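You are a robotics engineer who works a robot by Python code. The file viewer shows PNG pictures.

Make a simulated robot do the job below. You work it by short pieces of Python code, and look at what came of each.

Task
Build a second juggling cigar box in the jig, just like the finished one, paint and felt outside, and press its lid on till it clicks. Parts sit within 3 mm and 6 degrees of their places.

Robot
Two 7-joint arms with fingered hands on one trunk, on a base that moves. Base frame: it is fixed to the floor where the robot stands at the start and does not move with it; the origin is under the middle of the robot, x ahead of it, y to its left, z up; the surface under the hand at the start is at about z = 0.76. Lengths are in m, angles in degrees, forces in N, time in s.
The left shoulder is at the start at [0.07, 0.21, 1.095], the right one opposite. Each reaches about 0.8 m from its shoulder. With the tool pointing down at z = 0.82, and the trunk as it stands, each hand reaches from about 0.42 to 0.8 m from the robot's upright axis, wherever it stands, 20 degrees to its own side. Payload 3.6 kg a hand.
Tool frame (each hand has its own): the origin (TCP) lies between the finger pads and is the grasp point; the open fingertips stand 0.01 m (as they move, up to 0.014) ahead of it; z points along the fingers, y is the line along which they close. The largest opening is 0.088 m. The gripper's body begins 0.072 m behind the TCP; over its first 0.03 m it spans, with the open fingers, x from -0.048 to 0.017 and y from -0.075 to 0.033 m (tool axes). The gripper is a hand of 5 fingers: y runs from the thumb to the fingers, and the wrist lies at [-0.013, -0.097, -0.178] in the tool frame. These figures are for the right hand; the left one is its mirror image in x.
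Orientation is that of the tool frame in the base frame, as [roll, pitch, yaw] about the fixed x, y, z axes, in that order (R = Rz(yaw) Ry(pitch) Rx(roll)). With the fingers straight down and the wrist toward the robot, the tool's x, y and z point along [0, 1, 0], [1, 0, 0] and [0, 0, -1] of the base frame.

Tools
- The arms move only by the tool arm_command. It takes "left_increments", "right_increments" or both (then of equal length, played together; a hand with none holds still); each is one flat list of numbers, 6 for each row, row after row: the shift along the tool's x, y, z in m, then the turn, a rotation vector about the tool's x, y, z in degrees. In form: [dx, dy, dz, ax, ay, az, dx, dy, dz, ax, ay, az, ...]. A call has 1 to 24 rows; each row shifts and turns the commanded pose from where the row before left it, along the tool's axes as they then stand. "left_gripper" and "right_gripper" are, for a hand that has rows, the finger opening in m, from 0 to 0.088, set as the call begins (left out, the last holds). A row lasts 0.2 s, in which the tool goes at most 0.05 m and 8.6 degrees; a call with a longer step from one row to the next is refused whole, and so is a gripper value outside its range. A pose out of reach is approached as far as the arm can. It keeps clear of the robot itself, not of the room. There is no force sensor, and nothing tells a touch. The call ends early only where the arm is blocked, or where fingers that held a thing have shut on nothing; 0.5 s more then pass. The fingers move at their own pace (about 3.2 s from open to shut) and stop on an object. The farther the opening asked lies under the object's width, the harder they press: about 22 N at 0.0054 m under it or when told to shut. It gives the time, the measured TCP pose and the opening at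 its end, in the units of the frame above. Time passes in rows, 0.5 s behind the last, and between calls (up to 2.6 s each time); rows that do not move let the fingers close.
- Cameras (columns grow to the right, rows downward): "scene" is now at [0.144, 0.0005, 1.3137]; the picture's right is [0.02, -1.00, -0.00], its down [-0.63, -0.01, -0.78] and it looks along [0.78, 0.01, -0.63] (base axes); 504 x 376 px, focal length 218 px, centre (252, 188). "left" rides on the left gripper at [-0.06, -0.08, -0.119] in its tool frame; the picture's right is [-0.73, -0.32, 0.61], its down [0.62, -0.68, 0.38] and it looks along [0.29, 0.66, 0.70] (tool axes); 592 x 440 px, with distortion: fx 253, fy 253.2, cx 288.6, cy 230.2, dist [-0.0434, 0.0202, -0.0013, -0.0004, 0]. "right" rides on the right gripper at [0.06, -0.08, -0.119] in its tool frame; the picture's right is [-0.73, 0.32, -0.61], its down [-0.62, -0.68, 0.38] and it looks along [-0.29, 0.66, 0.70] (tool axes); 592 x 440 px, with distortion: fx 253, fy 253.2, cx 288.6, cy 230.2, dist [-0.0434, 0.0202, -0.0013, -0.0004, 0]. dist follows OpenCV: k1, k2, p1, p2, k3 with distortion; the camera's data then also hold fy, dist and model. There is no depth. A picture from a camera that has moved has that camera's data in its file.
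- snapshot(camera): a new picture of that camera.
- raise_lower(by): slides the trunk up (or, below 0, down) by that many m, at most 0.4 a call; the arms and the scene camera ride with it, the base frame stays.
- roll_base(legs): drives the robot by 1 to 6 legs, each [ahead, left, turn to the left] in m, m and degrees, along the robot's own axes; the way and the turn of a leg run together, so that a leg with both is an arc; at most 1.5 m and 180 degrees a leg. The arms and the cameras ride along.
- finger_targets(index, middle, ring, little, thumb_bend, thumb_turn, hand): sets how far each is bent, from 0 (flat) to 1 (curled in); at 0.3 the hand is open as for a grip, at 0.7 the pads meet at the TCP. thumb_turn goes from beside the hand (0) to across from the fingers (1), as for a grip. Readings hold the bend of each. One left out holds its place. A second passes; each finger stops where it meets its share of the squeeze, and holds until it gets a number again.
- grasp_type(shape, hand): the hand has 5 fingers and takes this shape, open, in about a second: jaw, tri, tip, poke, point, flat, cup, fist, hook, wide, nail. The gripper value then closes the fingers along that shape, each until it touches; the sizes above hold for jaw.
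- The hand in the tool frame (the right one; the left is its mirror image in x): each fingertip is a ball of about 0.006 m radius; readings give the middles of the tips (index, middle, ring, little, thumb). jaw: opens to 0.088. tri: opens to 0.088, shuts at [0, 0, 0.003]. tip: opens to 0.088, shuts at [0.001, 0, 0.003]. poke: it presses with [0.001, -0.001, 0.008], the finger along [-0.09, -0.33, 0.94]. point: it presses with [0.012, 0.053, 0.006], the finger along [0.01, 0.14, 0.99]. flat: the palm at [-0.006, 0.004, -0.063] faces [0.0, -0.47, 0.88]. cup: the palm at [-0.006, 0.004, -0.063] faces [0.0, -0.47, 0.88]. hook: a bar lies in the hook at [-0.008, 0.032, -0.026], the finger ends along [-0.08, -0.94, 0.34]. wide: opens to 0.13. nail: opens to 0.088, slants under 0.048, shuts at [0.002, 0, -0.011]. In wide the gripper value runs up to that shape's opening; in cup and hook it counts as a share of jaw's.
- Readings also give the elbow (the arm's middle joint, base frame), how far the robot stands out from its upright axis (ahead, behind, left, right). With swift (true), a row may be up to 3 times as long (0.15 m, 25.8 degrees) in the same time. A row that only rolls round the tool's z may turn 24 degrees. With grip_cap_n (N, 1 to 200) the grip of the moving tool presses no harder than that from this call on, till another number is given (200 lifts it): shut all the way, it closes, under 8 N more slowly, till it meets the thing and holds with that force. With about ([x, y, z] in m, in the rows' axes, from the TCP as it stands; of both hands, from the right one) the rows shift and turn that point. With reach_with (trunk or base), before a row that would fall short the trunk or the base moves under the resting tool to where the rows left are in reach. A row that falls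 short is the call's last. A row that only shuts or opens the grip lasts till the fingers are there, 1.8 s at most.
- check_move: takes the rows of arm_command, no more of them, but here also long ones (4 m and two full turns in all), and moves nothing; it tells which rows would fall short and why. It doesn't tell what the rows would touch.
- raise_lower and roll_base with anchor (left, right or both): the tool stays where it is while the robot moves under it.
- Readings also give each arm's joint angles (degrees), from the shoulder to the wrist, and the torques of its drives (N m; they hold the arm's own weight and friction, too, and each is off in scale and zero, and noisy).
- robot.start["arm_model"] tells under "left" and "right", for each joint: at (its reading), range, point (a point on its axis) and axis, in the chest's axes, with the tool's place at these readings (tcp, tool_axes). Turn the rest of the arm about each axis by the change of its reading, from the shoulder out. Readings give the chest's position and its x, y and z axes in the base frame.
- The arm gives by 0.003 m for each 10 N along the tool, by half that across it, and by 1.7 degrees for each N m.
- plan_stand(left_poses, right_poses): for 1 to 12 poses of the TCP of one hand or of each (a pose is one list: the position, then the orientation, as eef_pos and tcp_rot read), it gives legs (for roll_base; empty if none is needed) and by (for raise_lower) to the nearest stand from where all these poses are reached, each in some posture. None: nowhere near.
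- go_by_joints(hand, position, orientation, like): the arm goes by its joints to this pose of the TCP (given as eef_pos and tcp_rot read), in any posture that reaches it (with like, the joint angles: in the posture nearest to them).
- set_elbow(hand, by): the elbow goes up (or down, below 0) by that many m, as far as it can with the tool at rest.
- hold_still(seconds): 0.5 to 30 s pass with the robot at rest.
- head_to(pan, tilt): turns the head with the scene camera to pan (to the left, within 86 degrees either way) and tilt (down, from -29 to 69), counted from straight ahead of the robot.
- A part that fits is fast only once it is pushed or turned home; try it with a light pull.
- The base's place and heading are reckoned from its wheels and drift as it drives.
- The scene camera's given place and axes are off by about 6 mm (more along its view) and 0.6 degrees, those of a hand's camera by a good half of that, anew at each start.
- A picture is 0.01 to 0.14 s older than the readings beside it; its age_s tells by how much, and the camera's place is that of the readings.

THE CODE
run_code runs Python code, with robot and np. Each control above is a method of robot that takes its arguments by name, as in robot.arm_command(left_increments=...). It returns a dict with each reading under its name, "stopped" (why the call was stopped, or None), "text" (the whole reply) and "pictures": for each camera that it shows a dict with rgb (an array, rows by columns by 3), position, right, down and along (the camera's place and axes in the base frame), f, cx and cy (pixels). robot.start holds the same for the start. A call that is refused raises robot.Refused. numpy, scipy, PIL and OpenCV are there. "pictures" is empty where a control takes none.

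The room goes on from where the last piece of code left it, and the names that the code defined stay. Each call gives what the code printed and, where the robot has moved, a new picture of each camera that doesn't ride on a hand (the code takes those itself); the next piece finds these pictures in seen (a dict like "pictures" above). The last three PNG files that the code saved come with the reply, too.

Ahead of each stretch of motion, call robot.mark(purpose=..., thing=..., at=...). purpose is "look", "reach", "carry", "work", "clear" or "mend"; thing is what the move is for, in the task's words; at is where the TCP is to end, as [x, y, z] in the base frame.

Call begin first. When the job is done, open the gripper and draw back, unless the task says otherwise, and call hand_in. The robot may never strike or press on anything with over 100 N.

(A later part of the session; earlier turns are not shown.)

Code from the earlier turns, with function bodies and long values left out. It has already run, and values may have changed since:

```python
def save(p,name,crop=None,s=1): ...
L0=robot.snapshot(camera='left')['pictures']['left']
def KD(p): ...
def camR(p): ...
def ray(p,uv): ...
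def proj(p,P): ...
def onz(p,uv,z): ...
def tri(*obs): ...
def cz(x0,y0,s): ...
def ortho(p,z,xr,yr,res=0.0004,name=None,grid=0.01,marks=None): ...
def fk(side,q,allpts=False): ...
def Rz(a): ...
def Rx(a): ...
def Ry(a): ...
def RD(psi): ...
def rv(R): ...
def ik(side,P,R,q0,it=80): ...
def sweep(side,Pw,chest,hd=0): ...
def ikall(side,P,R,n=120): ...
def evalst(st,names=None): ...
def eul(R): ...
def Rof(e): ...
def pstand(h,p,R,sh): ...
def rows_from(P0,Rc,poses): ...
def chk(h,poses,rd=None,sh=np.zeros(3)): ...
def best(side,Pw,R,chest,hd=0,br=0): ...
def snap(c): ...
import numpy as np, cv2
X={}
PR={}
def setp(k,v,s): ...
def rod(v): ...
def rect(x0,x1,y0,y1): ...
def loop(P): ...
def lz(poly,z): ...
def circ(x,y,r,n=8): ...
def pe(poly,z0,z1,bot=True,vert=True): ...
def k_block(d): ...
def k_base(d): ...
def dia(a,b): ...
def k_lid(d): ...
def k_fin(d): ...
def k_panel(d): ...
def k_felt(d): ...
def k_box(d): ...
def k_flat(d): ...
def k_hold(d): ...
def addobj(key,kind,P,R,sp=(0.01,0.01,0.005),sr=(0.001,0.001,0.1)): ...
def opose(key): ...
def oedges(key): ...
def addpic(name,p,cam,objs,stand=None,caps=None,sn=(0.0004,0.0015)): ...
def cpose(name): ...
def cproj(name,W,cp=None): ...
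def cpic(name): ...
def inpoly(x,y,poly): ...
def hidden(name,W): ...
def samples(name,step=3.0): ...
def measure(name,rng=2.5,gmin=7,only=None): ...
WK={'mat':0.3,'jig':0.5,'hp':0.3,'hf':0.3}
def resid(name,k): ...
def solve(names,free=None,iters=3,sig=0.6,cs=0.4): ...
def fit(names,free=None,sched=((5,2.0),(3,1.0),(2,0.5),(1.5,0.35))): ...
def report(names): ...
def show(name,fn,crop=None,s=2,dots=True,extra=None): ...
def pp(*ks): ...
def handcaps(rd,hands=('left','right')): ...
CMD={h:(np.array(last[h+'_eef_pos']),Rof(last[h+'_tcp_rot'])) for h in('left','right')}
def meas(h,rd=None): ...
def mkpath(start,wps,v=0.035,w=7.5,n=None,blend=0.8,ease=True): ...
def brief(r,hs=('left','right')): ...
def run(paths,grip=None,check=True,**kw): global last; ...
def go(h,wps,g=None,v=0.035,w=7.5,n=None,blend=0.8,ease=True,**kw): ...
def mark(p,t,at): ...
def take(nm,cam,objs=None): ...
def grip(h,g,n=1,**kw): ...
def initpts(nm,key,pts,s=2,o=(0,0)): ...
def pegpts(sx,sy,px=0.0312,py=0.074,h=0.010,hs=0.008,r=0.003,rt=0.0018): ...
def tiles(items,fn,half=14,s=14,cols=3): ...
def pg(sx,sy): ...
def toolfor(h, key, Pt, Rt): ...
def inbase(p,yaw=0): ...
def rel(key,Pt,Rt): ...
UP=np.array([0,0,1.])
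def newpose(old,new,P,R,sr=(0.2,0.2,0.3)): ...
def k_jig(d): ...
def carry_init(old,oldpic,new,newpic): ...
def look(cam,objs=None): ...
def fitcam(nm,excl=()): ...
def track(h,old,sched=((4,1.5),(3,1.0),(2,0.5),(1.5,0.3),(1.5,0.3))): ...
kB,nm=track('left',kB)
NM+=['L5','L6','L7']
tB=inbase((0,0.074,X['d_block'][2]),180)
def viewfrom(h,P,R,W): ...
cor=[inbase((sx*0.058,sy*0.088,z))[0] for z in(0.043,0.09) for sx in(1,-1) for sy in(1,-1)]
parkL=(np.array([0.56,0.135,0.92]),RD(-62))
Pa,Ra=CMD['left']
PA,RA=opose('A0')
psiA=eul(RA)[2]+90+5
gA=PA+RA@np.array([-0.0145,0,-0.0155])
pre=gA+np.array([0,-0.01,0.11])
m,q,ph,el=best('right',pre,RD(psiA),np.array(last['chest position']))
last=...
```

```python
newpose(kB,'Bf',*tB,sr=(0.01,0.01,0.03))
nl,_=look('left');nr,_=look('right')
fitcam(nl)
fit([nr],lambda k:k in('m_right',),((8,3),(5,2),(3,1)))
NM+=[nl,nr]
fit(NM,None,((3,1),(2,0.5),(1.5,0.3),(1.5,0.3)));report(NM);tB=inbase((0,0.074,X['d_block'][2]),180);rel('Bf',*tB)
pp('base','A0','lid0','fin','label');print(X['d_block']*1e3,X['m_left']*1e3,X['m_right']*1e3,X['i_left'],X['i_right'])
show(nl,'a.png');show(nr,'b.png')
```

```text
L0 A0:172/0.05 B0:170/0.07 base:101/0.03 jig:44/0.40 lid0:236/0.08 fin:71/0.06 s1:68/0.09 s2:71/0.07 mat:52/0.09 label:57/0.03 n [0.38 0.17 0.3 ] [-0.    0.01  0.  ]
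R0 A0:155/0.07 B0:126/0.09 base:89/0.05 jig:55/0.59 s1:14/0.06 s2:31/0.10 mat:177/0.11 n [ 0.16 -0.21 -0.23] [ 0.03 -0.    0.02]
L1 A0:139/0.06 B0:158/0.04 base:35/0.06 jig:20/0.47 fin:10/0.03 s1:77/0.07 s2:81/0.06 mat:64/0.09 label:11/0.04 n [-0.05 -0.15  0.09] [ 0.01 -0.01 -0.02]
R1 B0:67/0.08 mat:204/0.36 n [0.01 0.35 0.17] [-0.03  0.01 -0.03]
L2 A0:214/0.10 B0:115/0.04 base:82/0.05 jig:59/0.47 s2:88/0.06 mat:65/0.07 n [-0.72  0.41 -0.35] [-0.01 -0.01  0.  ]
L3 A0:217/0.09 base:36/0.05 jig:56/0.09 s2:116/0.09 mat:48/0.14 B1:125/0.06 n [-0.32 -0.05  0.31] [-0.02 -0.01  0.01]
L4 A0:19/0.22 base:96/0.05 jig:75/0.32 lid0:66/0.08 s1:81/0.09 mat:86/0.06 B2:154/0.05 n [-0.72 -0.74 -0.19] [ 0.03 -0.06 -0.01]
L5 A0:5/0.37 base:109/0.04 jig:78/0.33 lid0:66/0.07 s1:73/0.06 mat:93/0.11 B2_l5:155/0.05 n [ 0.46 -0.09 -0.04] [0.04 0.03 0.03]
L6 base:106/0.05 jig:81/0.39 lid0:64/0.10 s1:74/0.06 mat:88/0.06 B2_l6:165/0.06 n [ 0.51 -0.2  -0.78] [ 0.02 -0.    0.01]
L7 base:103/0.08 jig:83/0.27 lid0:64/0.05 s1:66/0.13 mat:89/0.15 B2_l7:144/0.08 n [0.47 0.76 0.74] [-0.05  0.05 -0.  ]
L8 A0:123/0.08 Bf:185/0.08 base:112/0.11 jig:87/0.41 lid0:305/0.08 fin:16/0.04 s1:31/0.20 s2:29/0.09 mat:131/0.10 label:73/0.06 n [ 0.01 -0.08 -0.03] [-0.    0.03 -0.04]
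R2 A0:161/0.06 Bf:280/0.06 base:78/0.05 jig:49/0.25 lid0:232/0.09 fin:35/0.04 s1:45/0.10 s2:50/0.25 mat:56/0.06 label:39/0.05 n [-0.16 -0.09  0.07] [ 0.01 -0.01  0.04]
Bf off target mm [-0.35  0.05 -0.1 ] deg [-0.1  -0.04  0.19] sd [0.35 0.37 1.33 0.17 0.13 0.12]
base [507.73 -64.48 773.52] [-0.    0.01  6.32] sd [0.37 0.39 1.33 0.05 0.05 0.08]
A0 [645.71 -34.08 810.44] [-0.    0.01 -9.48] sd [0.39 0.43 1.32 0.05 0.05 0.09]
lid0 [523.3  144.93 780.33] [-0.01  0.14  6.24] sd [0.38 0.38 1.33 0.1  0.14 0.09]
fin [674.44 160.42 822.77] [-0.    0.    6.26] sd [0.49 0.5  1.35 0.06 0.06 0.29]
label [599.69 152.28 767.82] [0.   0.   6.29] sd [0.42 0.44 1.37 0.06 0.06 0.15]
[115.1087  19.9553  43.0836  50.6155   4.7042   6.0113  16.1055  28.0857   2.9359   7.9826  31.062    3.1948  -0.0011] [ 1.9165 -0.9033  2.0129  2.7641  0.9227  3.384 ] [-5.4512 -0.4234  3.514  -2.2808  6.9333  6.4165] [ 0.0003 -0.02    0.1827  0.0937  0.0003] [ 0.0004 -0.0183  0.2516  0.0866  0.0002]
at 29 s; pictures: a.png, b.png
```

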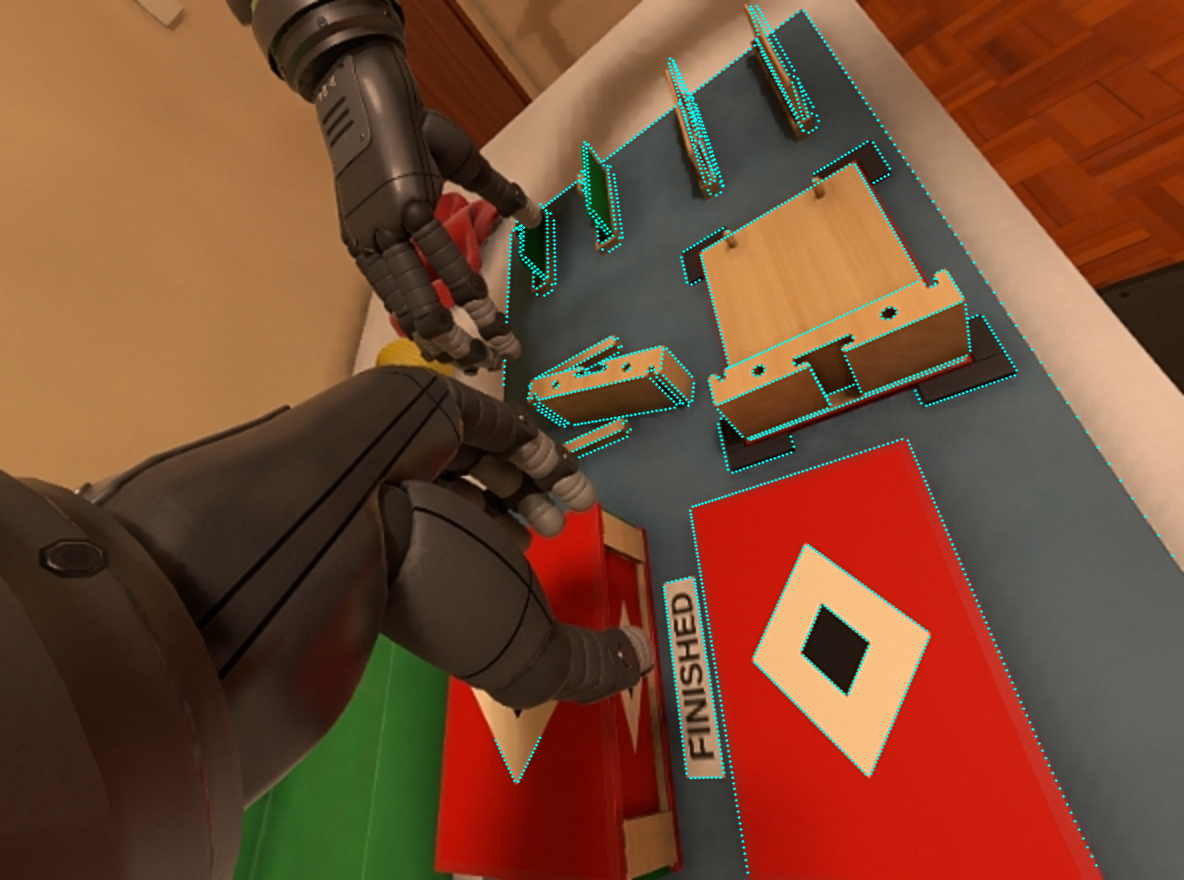

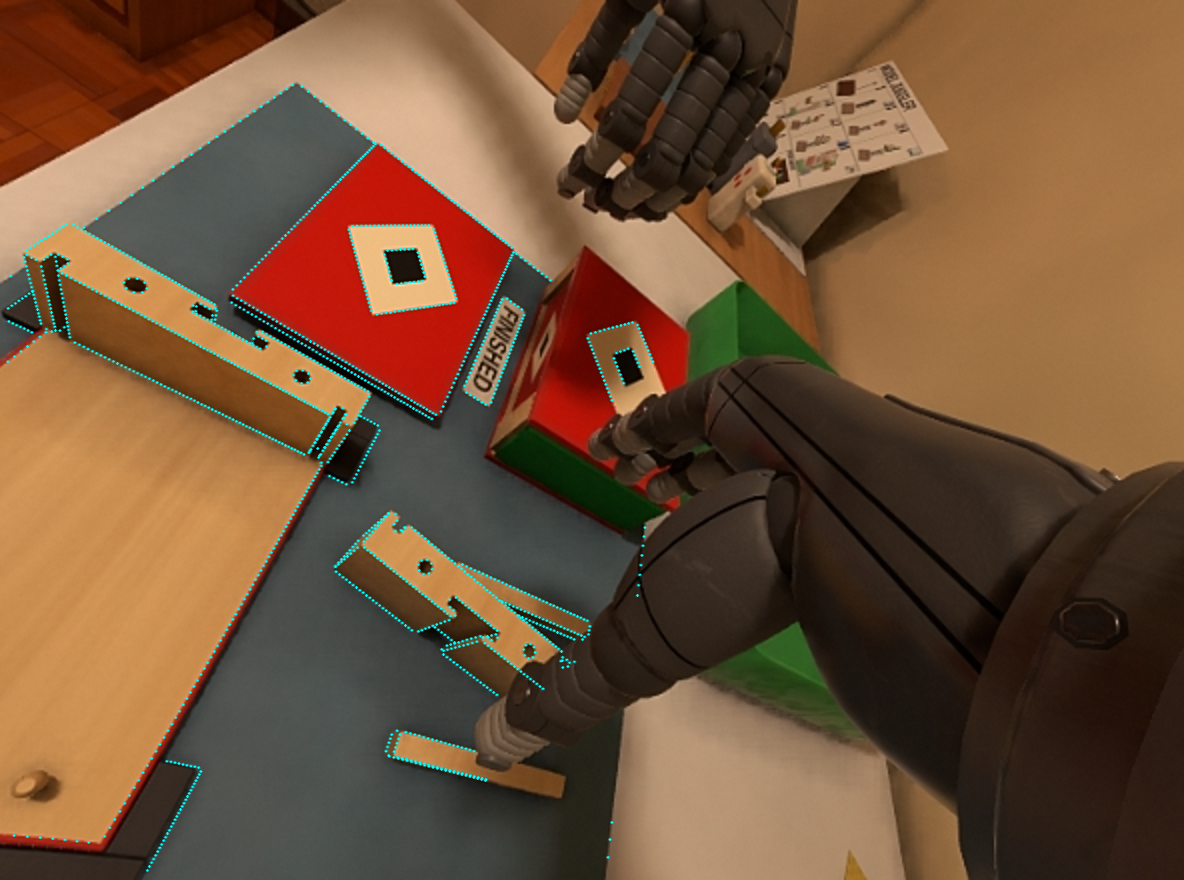

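```python
show('R2','a.png',(170,330,310,420),8)
show('R2','b.png',(100,60,350,280),5,False)
show('L8','c.png',(260,230,400,440),6,False)
print(X['d_stick']);pp('s1','s2')
```

```text
[0.0898 0.0097 0.01  ]
s1 [682.69  -4.88 778.83] [ 0.   -0.    6.29] sd [0.49 0.46 1.33 0.06 0.05 0.13]
s2 [691.26 -84.58 778.96] [0.   0.   6.29] sd [0.46 0.48 1.33 0.06 0.06 0.11]
at 29 s; pictures: a.png, b.png, c.png
```

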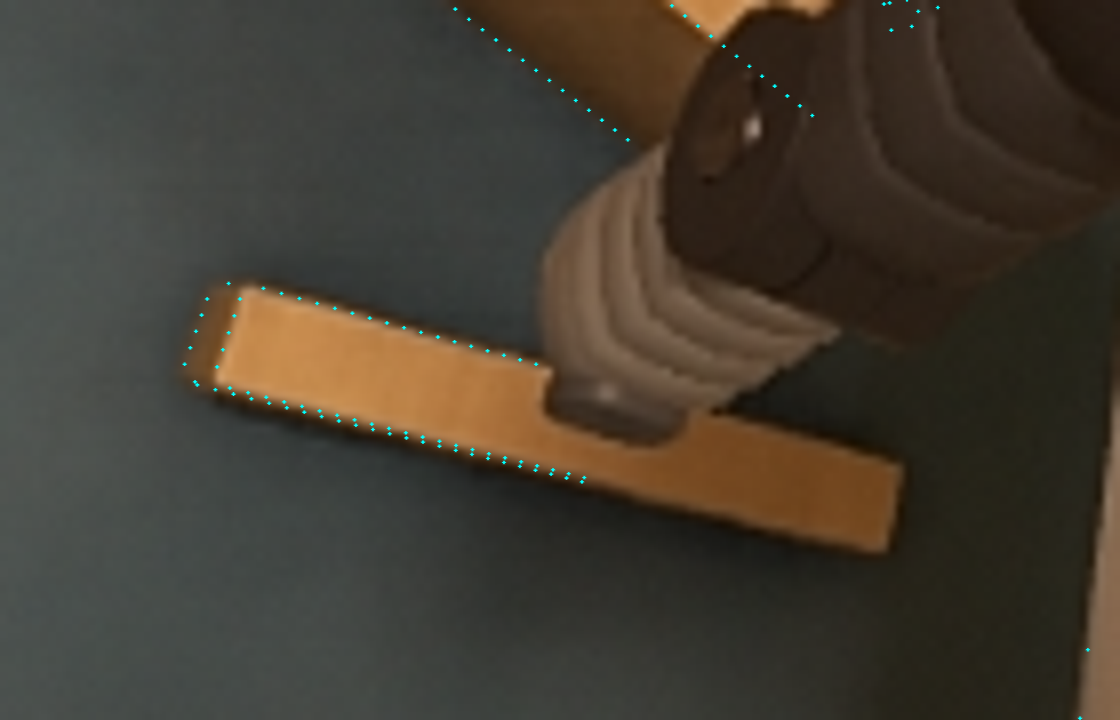

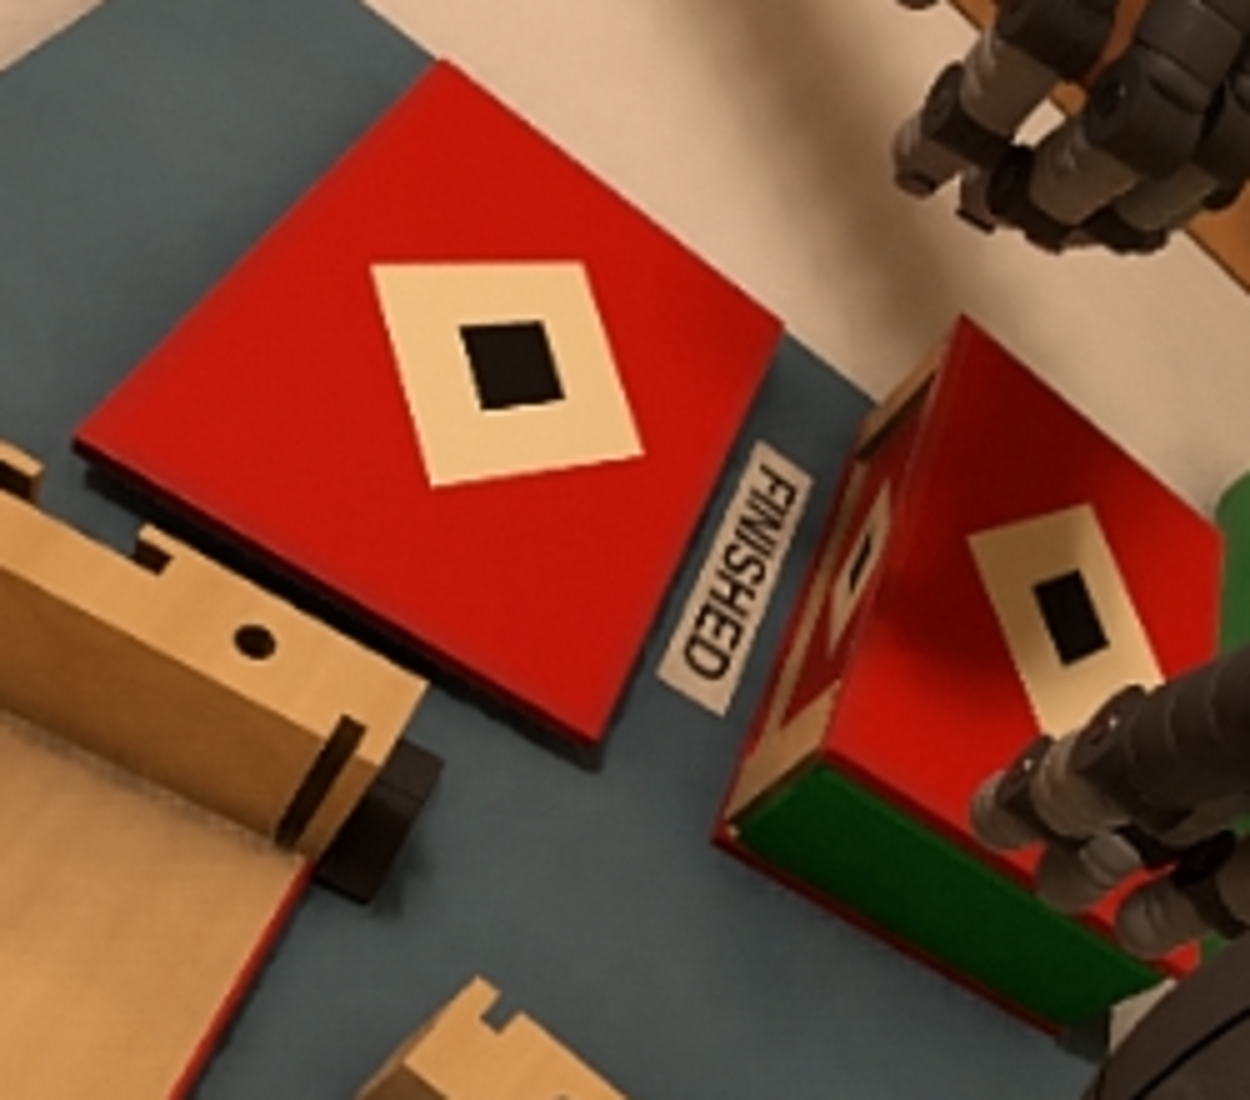

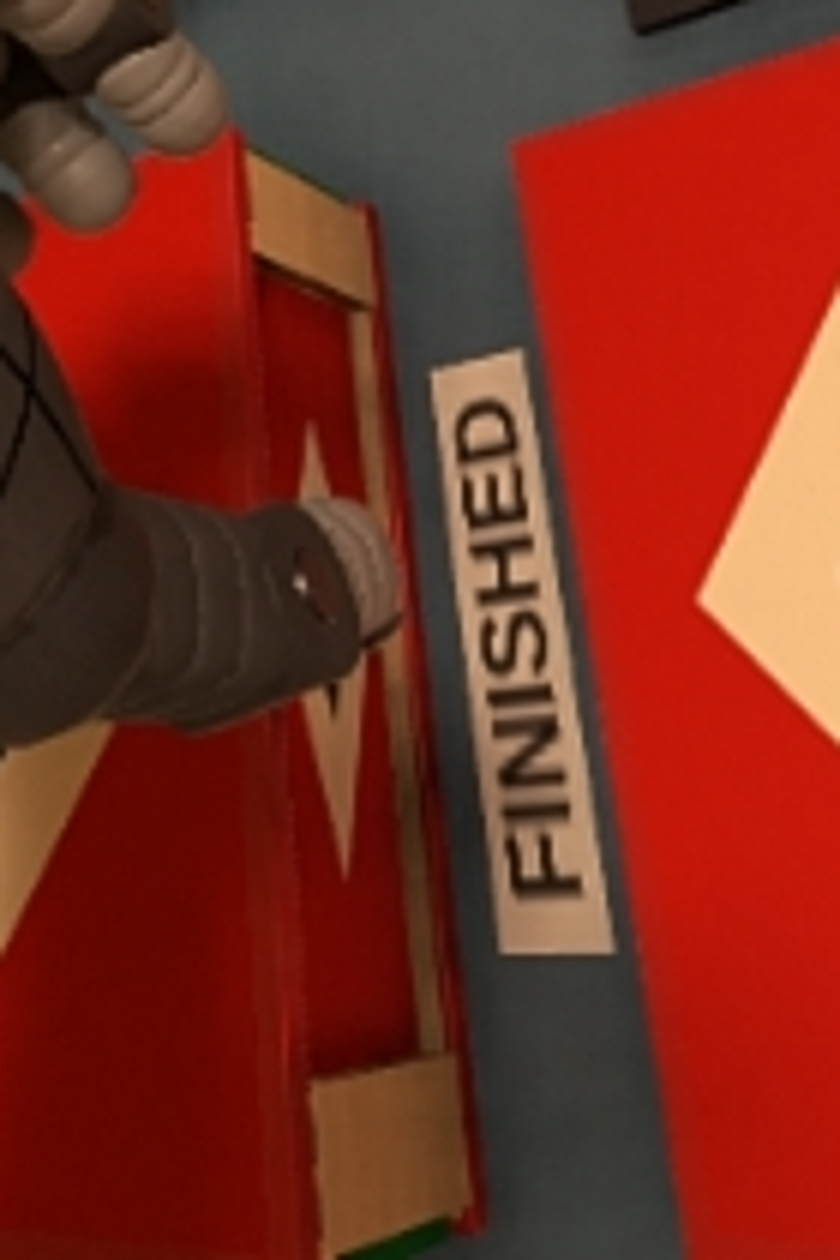

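```python
PA,RA=opose('A0');psiA=eul(RA)[2]+90+5
gA=PA+RA@np.array([-0.0155,0,-0.0155])
off=meas('right')[0]-CMD['right'][0]
mark('reach','right end block',gA)
go('right',[(gA-off+0.05*UP,RD(psiA)),(gA-off,RD(psiA))],g=0.038,v=[0.02,0.012])
grip('right',0.0)
newpose('A0','A1',*opose('A0'));nm,_=look('right');fitcam(nm,['A1']);fit([nm],lambda k:k=='A1',((6,3),(5,2),(3,1),(2,0.5),(1.5,0.3)));report([nm]);pp('A0','A1');show(nm,'a.png')
```

```text
t 30.7 stopped None chest [0.1154, -0.1411, 1.1705]
right [ 0.6306 -0.031   0.7962] [-179.7, 0.0, 175.5] w 0.0376 err mm [ 0.  -0.2  0.7] deg [-0.3   0.02 -0.02] 
   q [69.8, 6.8, -95.8, 64.2, 96.9, -42.1, -36.9] tq [20.73, -1.78, 3.57, 0.7, 0.11, 0.46, 0.06] 
   tips [[0.0048, 0.0258, 0.0039], [-0.0093, 0.025, 0.0033], [-0.0223, 0.026, 0.0005], [-0.0357, 0.027, -0.0096], [-0.0003, -0.0254, 0.004]]
t 32.8 stopped None chest [0.1154, -0.1412, 1.1705]
right [ 0.6308 -0.0311  0.7964] [-179.7, 0.0, 175.5] w 0.0108 err mm [ 0.2 -0.3  0.9] deg [-0.3   0.02 -0.02] 
   q [69.9, 6.8, -95.8, 64.2, 96.9, -42.1, -36.9] tq [21.22, -1.31, 3.75, 0.79, 0.17, 0.33, 0.04] 
   tips [[0.0018, 0.0127, 0.0037], [-0.0092, 0.0107, 0.0026], [-0.0233, 0.0065, -0.0002], [-0.0364, 0.0069, -0.0098], [0.0028, -0.0145, 0.0022]]
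R3 Bf:340/0.06 base:61/0.07 jig:23/0.41 lid0:209/0.12 fin:62/0.06 s2:132/0.34 mat:17/0.19 label:42/0.06 A1:94/0.13 n [0.94 1.22 0.15] [-0.09 -0.02  0.06]
A0 [645.71 -34.08 810.44] [-0.    0.01 -9.48] sd [0.39 0.43 1.32 0.05 0.05 0.09]
A1 [645.41 -36.6  809.47] [ -0.95   2.26 -20.38] sd [0.4  0.6  0.65 0.58 0.58 0.62]
at 33 s; pictures: scene, a.png
```

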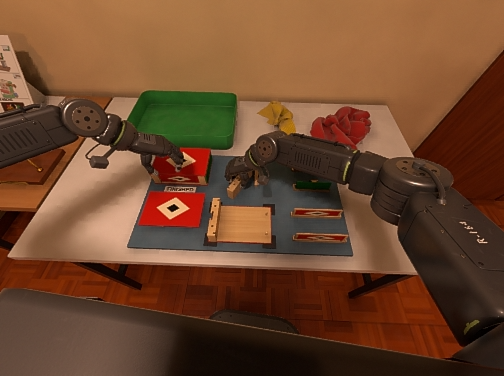

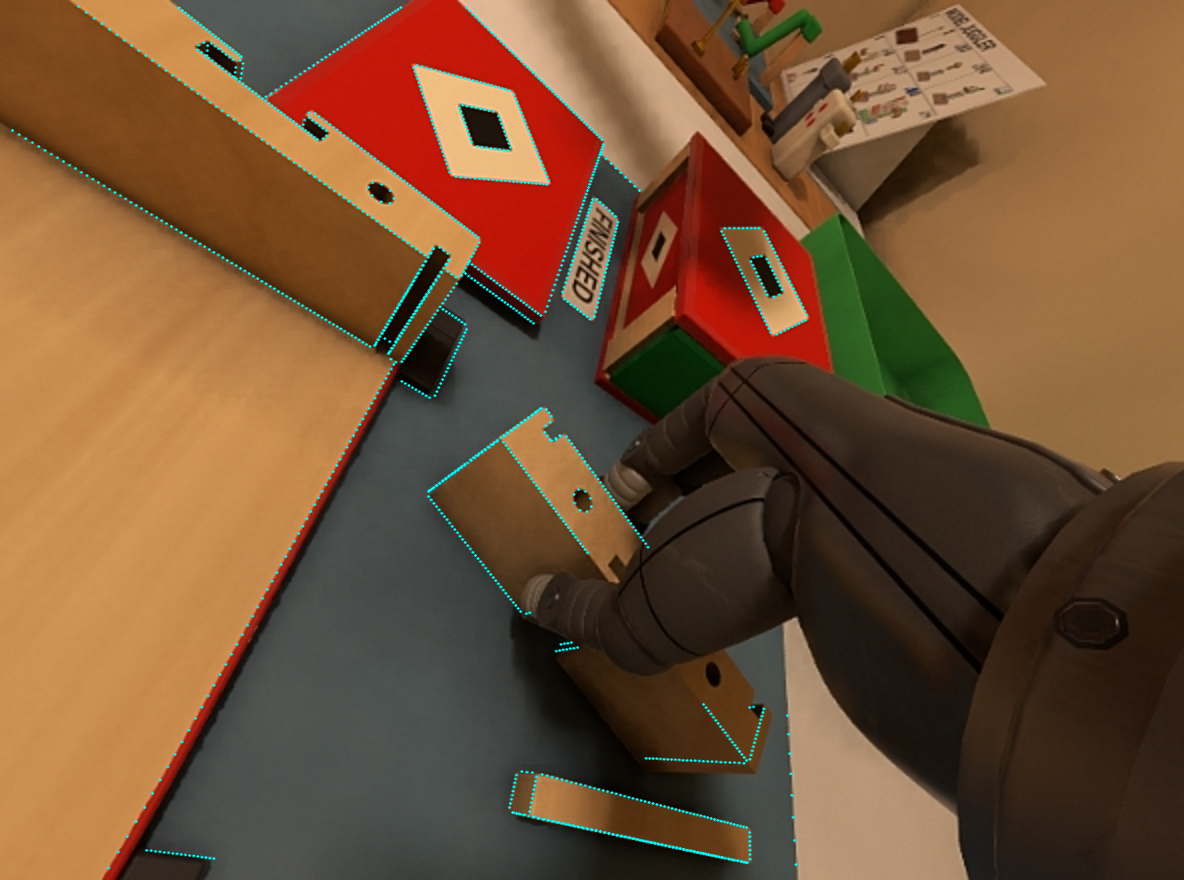

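```python
hx=X['d_block'][10]
initpts('R3','A1',[((-hx,0,0),(582,499)),((hx,0,0),(713,674)),((-0.0575,0.01,0),(544,407)),((-0.0575,-0.01,0),(503,440)),((-0.0575,-0.01,-0.043),(428,492)),((0.0575,-0.01,0),(754,772)),((0.0575,-0.01,-0.043),(648,769))])
fit(['R3'],lambda k:k=='A1',((2,1),(1.5,0.3),(1.5,0.3)));report(['R3']);pp('A1')
P,R=meas('right');tips=np.array(last['right_fingertips'])@R.T+P;Pb,Rb=opose('A1');print((tips-Pb)@Rb,last['right_bend'])
show('R3','a.png',(200,190,400,400),5)
nl,_=look('left');show(nl,'b.png',(180,40,400,240),5,False)
```

```text
pt res [array([0.6, 0.6]), array([ 0.1, -0.3]), array([ 0.5, -0.1]), array([-1.3, -1.3]), array([0.9, 1.6]), array([0.7, 0.2]), array([-1.5, -0.7])]
R3 Bf:340/0.06 base:61/0.07 jig:23/0.41 lid0:209/0.12 fin:62/0.06 s2:132/0.34 mat:17/0.19 label:42/0.06 A1:156/0.06 n [0.94 1.22 0.15] [-0.09 -0.02  0.06]
A1 [644.79 -37.92 810.98] [ -1.35   0.12 -22.46] sd [0.12 0.23 0.27 0.25 0.29 0.27]
[[-0.0211  0.0129 -0.0181]
 [-0.01    0.0144 -0.0169]
 [ 0.0047  0.0147 -0.0141]
 [ 0.017   0.0189 -0.0043]
 [-0.0137 -0.0133 -0.0171]] [0.62, 0.66, 0.7, 0.7, 0.62, 1.0]
at 33 s; pictures: a.png, b.png
```

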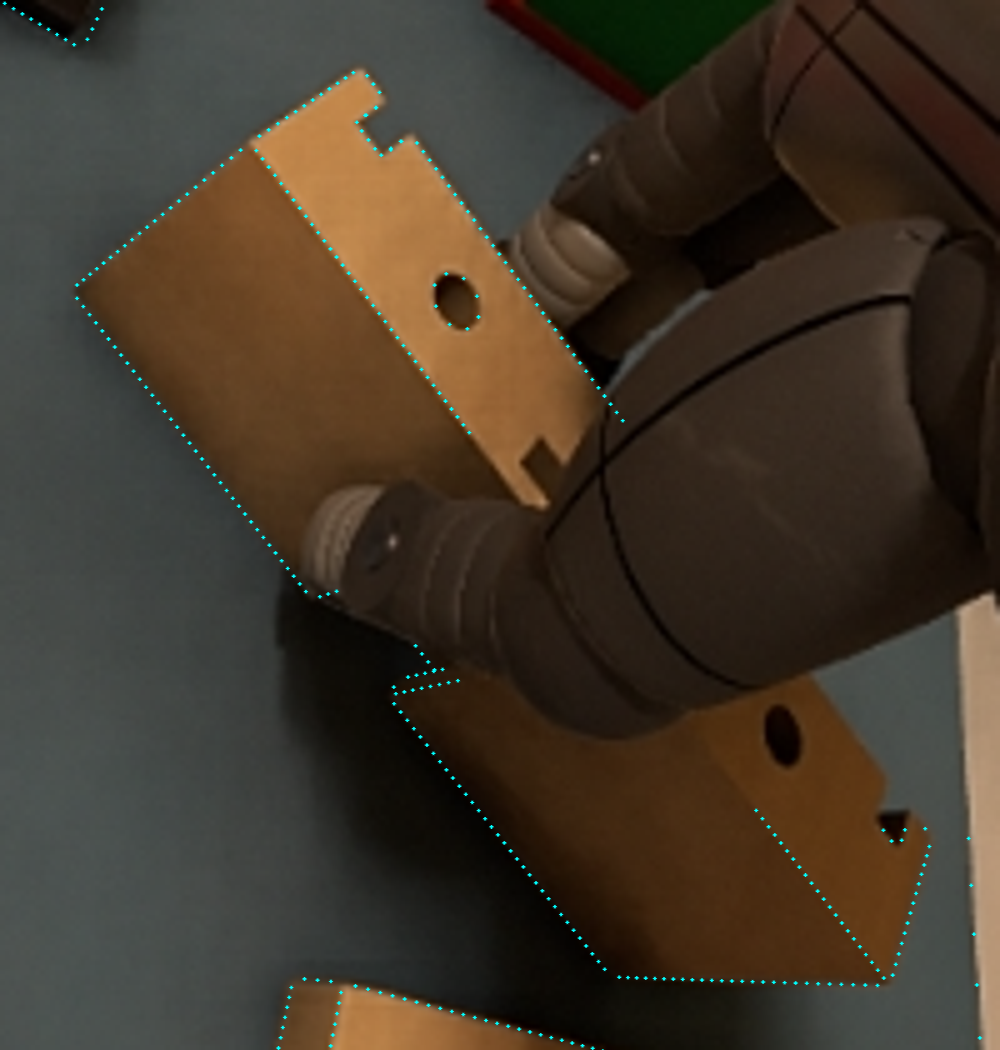

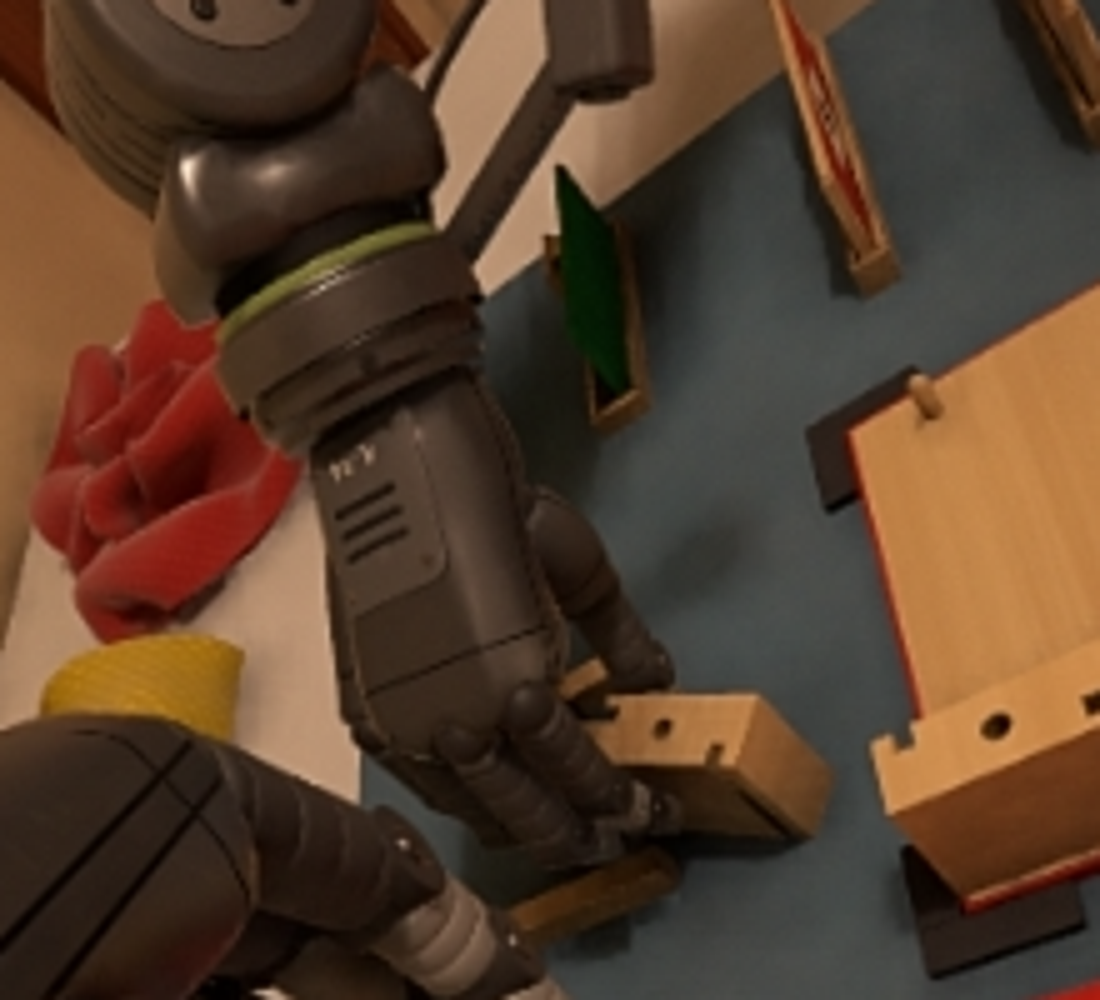

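```python
BH=X['d_block'][2]
tA=inbase((0,-0.074,BH),0)
Ph,Rh=toolfor('right','A1',tA[0]+0.019*UP,tA[1])
mark('carry','right end block',Ph-0.019*UP)
P0,R0_=CMD['right']
go('right',[(P0+0.05*UP,R0_),(Ph+0.028*UP,Rh),(Ph,Rh)],v=[0.02,0.035,0.012])
kA,nm=track('right','A1',((8,3),(6,2),(4,1.5),(3,1),(2,0.5),(1.5,0.3)));rel(kA,*tA);show(nm,'a.png',(160,140,420,410),4)
nl,_=look('left');fitcam(nl,[kA]);show(nl,'b.png',(300,20,520,240),5)
```

```text
t 35.5 stopped None chest [0.1154, -0.1415, 1.1713]
right [ 0.5008 -0.1386  0.8219] [178.9, 0.3, -155.9] w 0.0092 err mm [ 0.8 -0.3  1.8] deg [-0.22  0.14 -0.19] 
   q [70.7, 31.6, -97.5, 101.4, 101.2, -50.0, -55.5] tq [17.59, 0.93, 4.08, 1.55, 0.23, 0.32, 0.03] 
   tips [[0.0016, 0.0119, 0.0046], [-0.0092, 0.0107, 0.0026], [-0.0223, 0.0081, -0.0002], [-0.0362, 0.0063, -0.0109], [-0.0005, -0.0146, 0.0018]]
R4 Bf:90/0.05 base:79/0.06 jig:71/0.73 lid0:24/0.41 s1:47/0.10 s2:36/0.09 mat:80/0.07 A1_r4:177/0.06 n [-0.7   0.61 -0.27] [-0.05 -0.09  0.03]
A1_r4 off target mm [ 2.49  1.58 19.42] deg [0.45 0.68 6.42] sd [0.09 0.17 0.19 0.16 0.17 0.13]
at 36 s; pictures: scene, a.png, b.png
```

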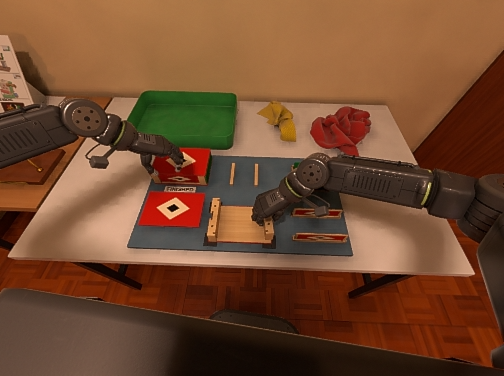

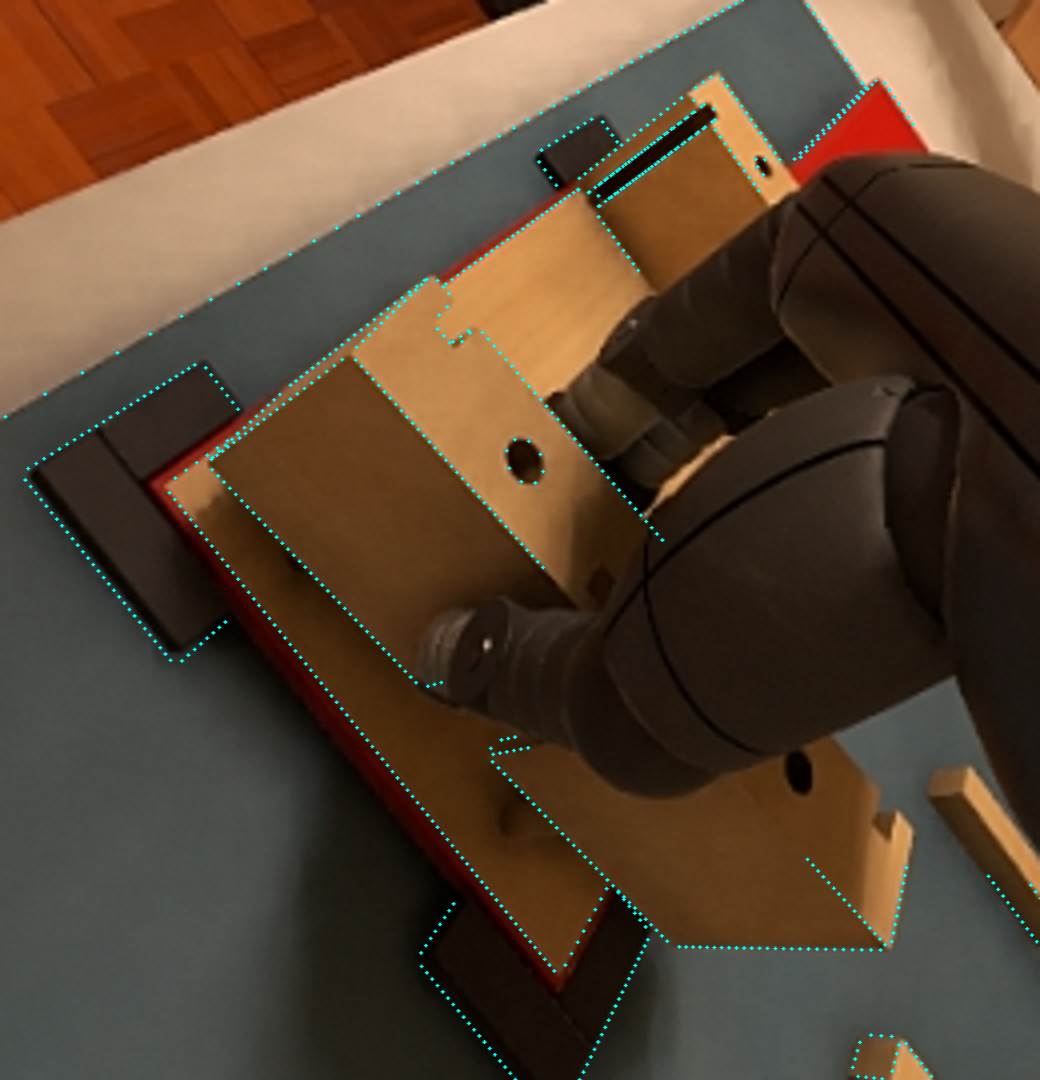

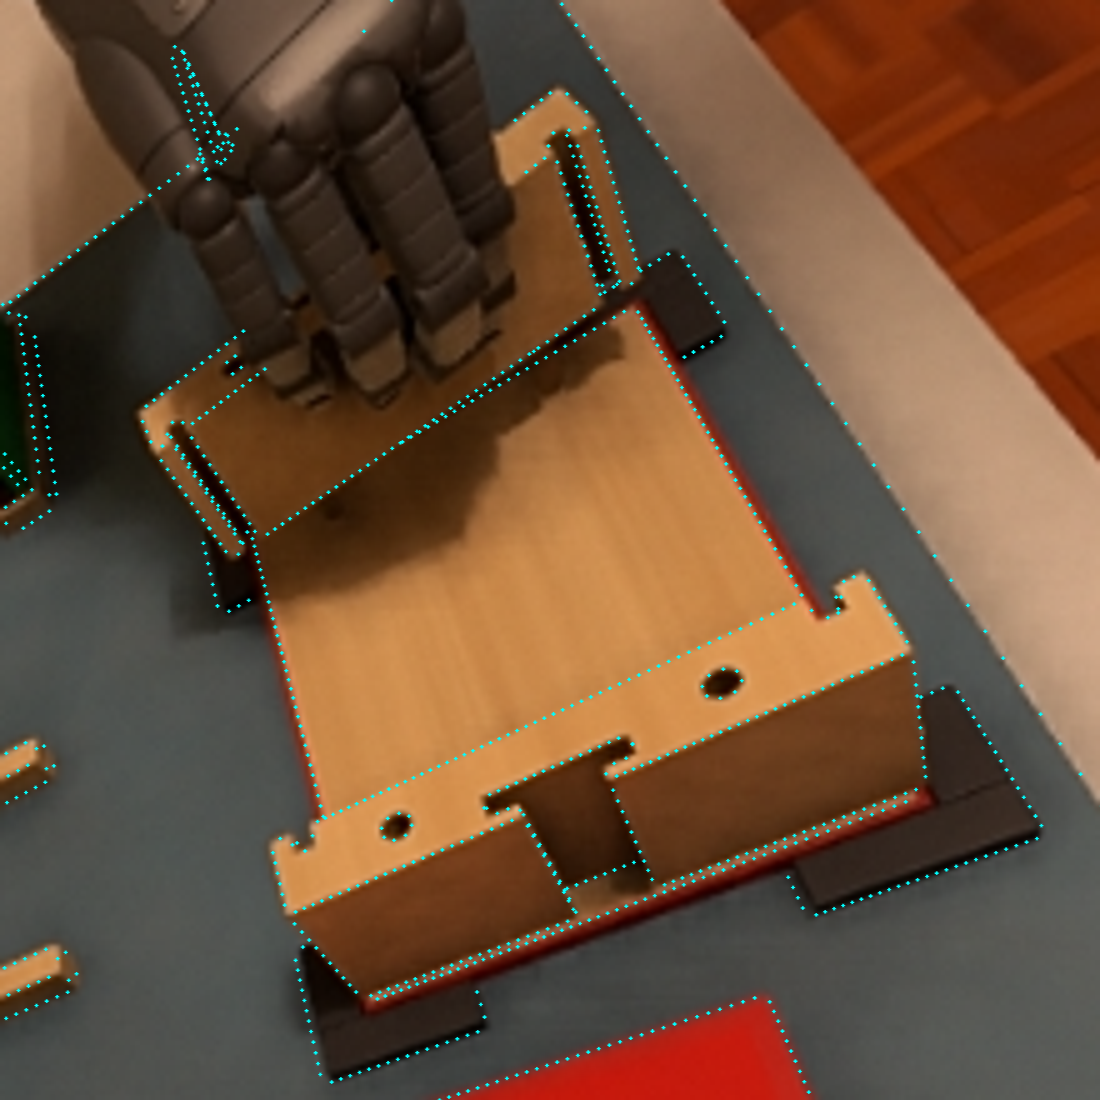

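```python
def track2(h,old,sched=((4,1.5),(3,1.0),(2,0.5),(1.5,0.3))):
    k,nm=track(h,old,sched);o='left' if h=='right' else 'right'
    n2,_=look(o);fitcam(n2,[k]);fit([nm,n2],lambda q:q in(k,'n_'+nm,'n_'+n2),((1.5,0.4),(1.5,0.3)));report([n2]);return k,nm,n2
go('right',[toolfor('right',kA,tA[0]+0.016*UP,tA[1])],n=3)
kA,nm,n2=track2('right',kA);rel(kA,*tA);show(nm,'a.png',(160,140,420,410),3)
```

```text
t 36.5 stopped None chest [0.1153, -0.1416, 1.1713]
right [ 0.4972 -0.1371  0.8177] [179.3, 1.2, -162.1] w 0.0091 err mm [-0.5  1.1  1.2] deg [ 0.1  -0.12  0.03] 
   q [70.8, 33.3, -99.0, 105.0, 94.7, -45.2, -45.9] tq [17.15, 0.83, 3.98, 1.73, 0.17, 0.42, 0.05] 
   tips [[0.002, 0.0118, 0.0047], [-0.0092, 0.0107, 0.0026], [-0.0232, 0.008, 0.0013], [-0.037, 0.0071, -0.0097], [-0.0007, -0.015, 0.0014]]
R5 Bf:104/0.10 base:82/0.07 jig:68/0.66 lid0:39/0.41 s1:8/0.76 s2:56/0.09 mat:81/0.07 A1_r5:180/0.07 n [-1.06  0.62 -0.59] [-0.01 -0.05  0.08]
L11 Bf:183/0.07 base:86/0.16 jig:70/0.32 lid0:305/0.08 fin:16/0.04 s1:29/0.19 s2:49/0.09 mat:125/0.10 label:73/0.07 A1_r5:133/0.09 n [ 0.   -0.06 -0.1 ] [-0.    0.03 -0.05]
A1_r5 off target mm [-0.23  0.2  15.65] deg [0.61 0.1  1.76] sd [0.11 0.13 0.13 0.16 0.11 0.1 ]
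at 37 s; pictures: scene, a.png
```

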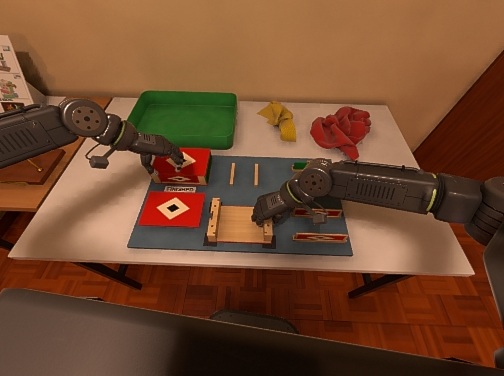

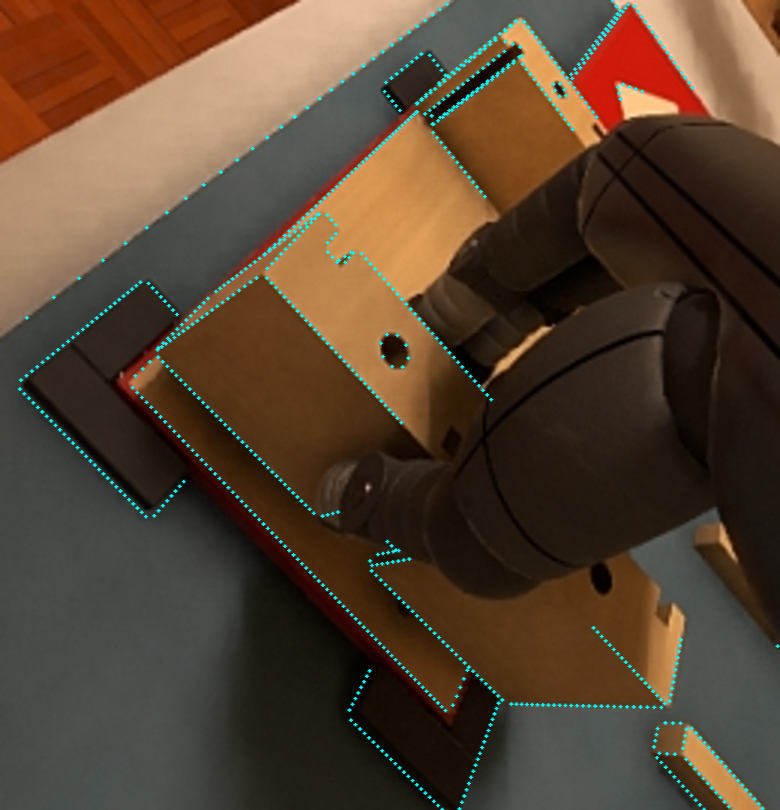

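```python
Pa,Ra=toolfor('right',kA,tA[0]+0.015*UP,tA[1]@Rz(-0.3))
run({'right':[(Pa,Ra),(Pa-0.0005*UP,Ra),(Pa-0.002*UP,Ra),(Pa-0.004*UP,Ra),(Pa-0.007*UP,Ra)]})
kA,nm,n2=track2('right',kA);rel(kA,*tA);show(nm,'a.png',(160,140,420,410),3)
```

```text
t 38.0 stopped None chest [0.1154, -0.1415, 1.1713]
right [ 0.4978 -0.1395  0.8099] [179.8, 1.1, -164.0] w 0.0091 err mm [-0.2 -1.6  1.1] deg [ 0.18 -0.    0.18] 
   q [70.2, 33.2, -99.7, 105.0, 92.1, -43.9, -42.8] tq [16.76, 0.37, 3.95, 1.11, 0.23, 0.16, 0.01] 
   tips [[0.002, 0.0118, 0.0047], [-0.0092, 0.0107, 0.0026], [-0.0232, 0.008, 0.0013], [-0.037, 0.0071, -0.0097], [-0.0007, -0.015, 0.0014]]
R6 Bf:116/0.13 base:83/0.08 jig:42/0.75 lid0:56/0.15 s2:62/0.10 mat:79/0.21 A1_r6:178/0.06 n [-0.63  0.17 -0.94] [ 0.01 -0.01  0.07]
L12 Bf:186/0.11 base:80/0.17 jig:70/0.43 lid0:305/0.09 fin:16/0.06 s1:29/0.08 s2:50/0.08 mat:127/0.25 label:73/0.07 A1_r6:125/0.10 n [ 0.37 -0.11  0.02] [-0.03 -0.02 -0.03]
A1_r6 off target mm [-0.48 -0.21  8.01] deg [ 0.62  0.04 -0.06] sd [0.11 0.13 0.14 0.15 0.11 0.09]
at 38 s; pictures: scene, a.png
```

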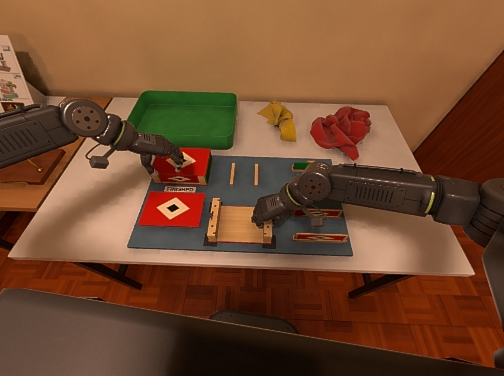

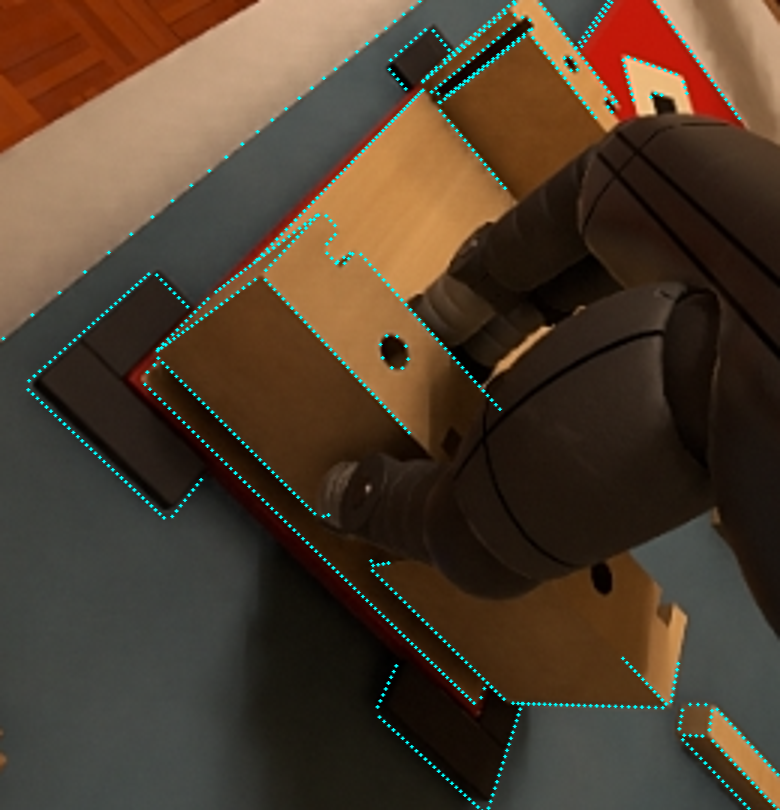

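```python
Pa,Ra=CMD['right'];mark('work','right end block',Pa-0.008*UP)
go('right',[(Pa-0.0122*UP,Ra)],v=0.0035)
kA,nm,n2=track2('right',kA);rel(kA,*tA);show(nm,'a.png',(160,140,420,410),3,False)
```

```text
t 39.5 stopped None chest [0.1148, -0.1415, 1.17]
right [ 0.4965 -0.137   0.8004] [179.8, 1.2, -164.0] w 0.009 err mm [-1.5  0.9  3.8] deg [ 0.21 -0.1   0.18] 
   q [69.1, 32.7, -99.9, 103.7, 91.8, -43.3, -43.8] tq [13.54, 1.19, 2.29, 0.29, -0.12, 0.04, -0.02] 
   tips [[0.002, 0.0118, 0.0047], [-0.0104, 0.0107, 0.0034], [-0.0239, 0.008, 0.0003], [-0.0357, 0.0058, -0.0111], [-0.0007, -0.015, 0.0014]]
R7 Bf:119/0.09 base:65/0.09 jig:68/0.89 lid0:57/0.14 s2:61/0.08 mat:78/0.10 A1_r7:170/0.09 n [-0.61  0.39  0.19] [-0.04 -0.1   0.1 ]
L13 Bf:185/0.09 base:76/0.16 jig:70/0.35 lid0:304/0.09 fin:16/0.06 s1:29/0.13 s2:49/0.06 mat:124/0.19 label:73/0.07 A1_r7:112/0.09 n [ 0.21 -0.12 -0.06] [-0.01 -0.01 -0.05]
A1_r7 off target mm [-0.34  0.16 -0.22] deg [ 0.02 -0.01 -0.12] sd [0.11 0.15 0.14 0.23 0.12 0.11]
at 40 s; pictures: scene, a.png
```

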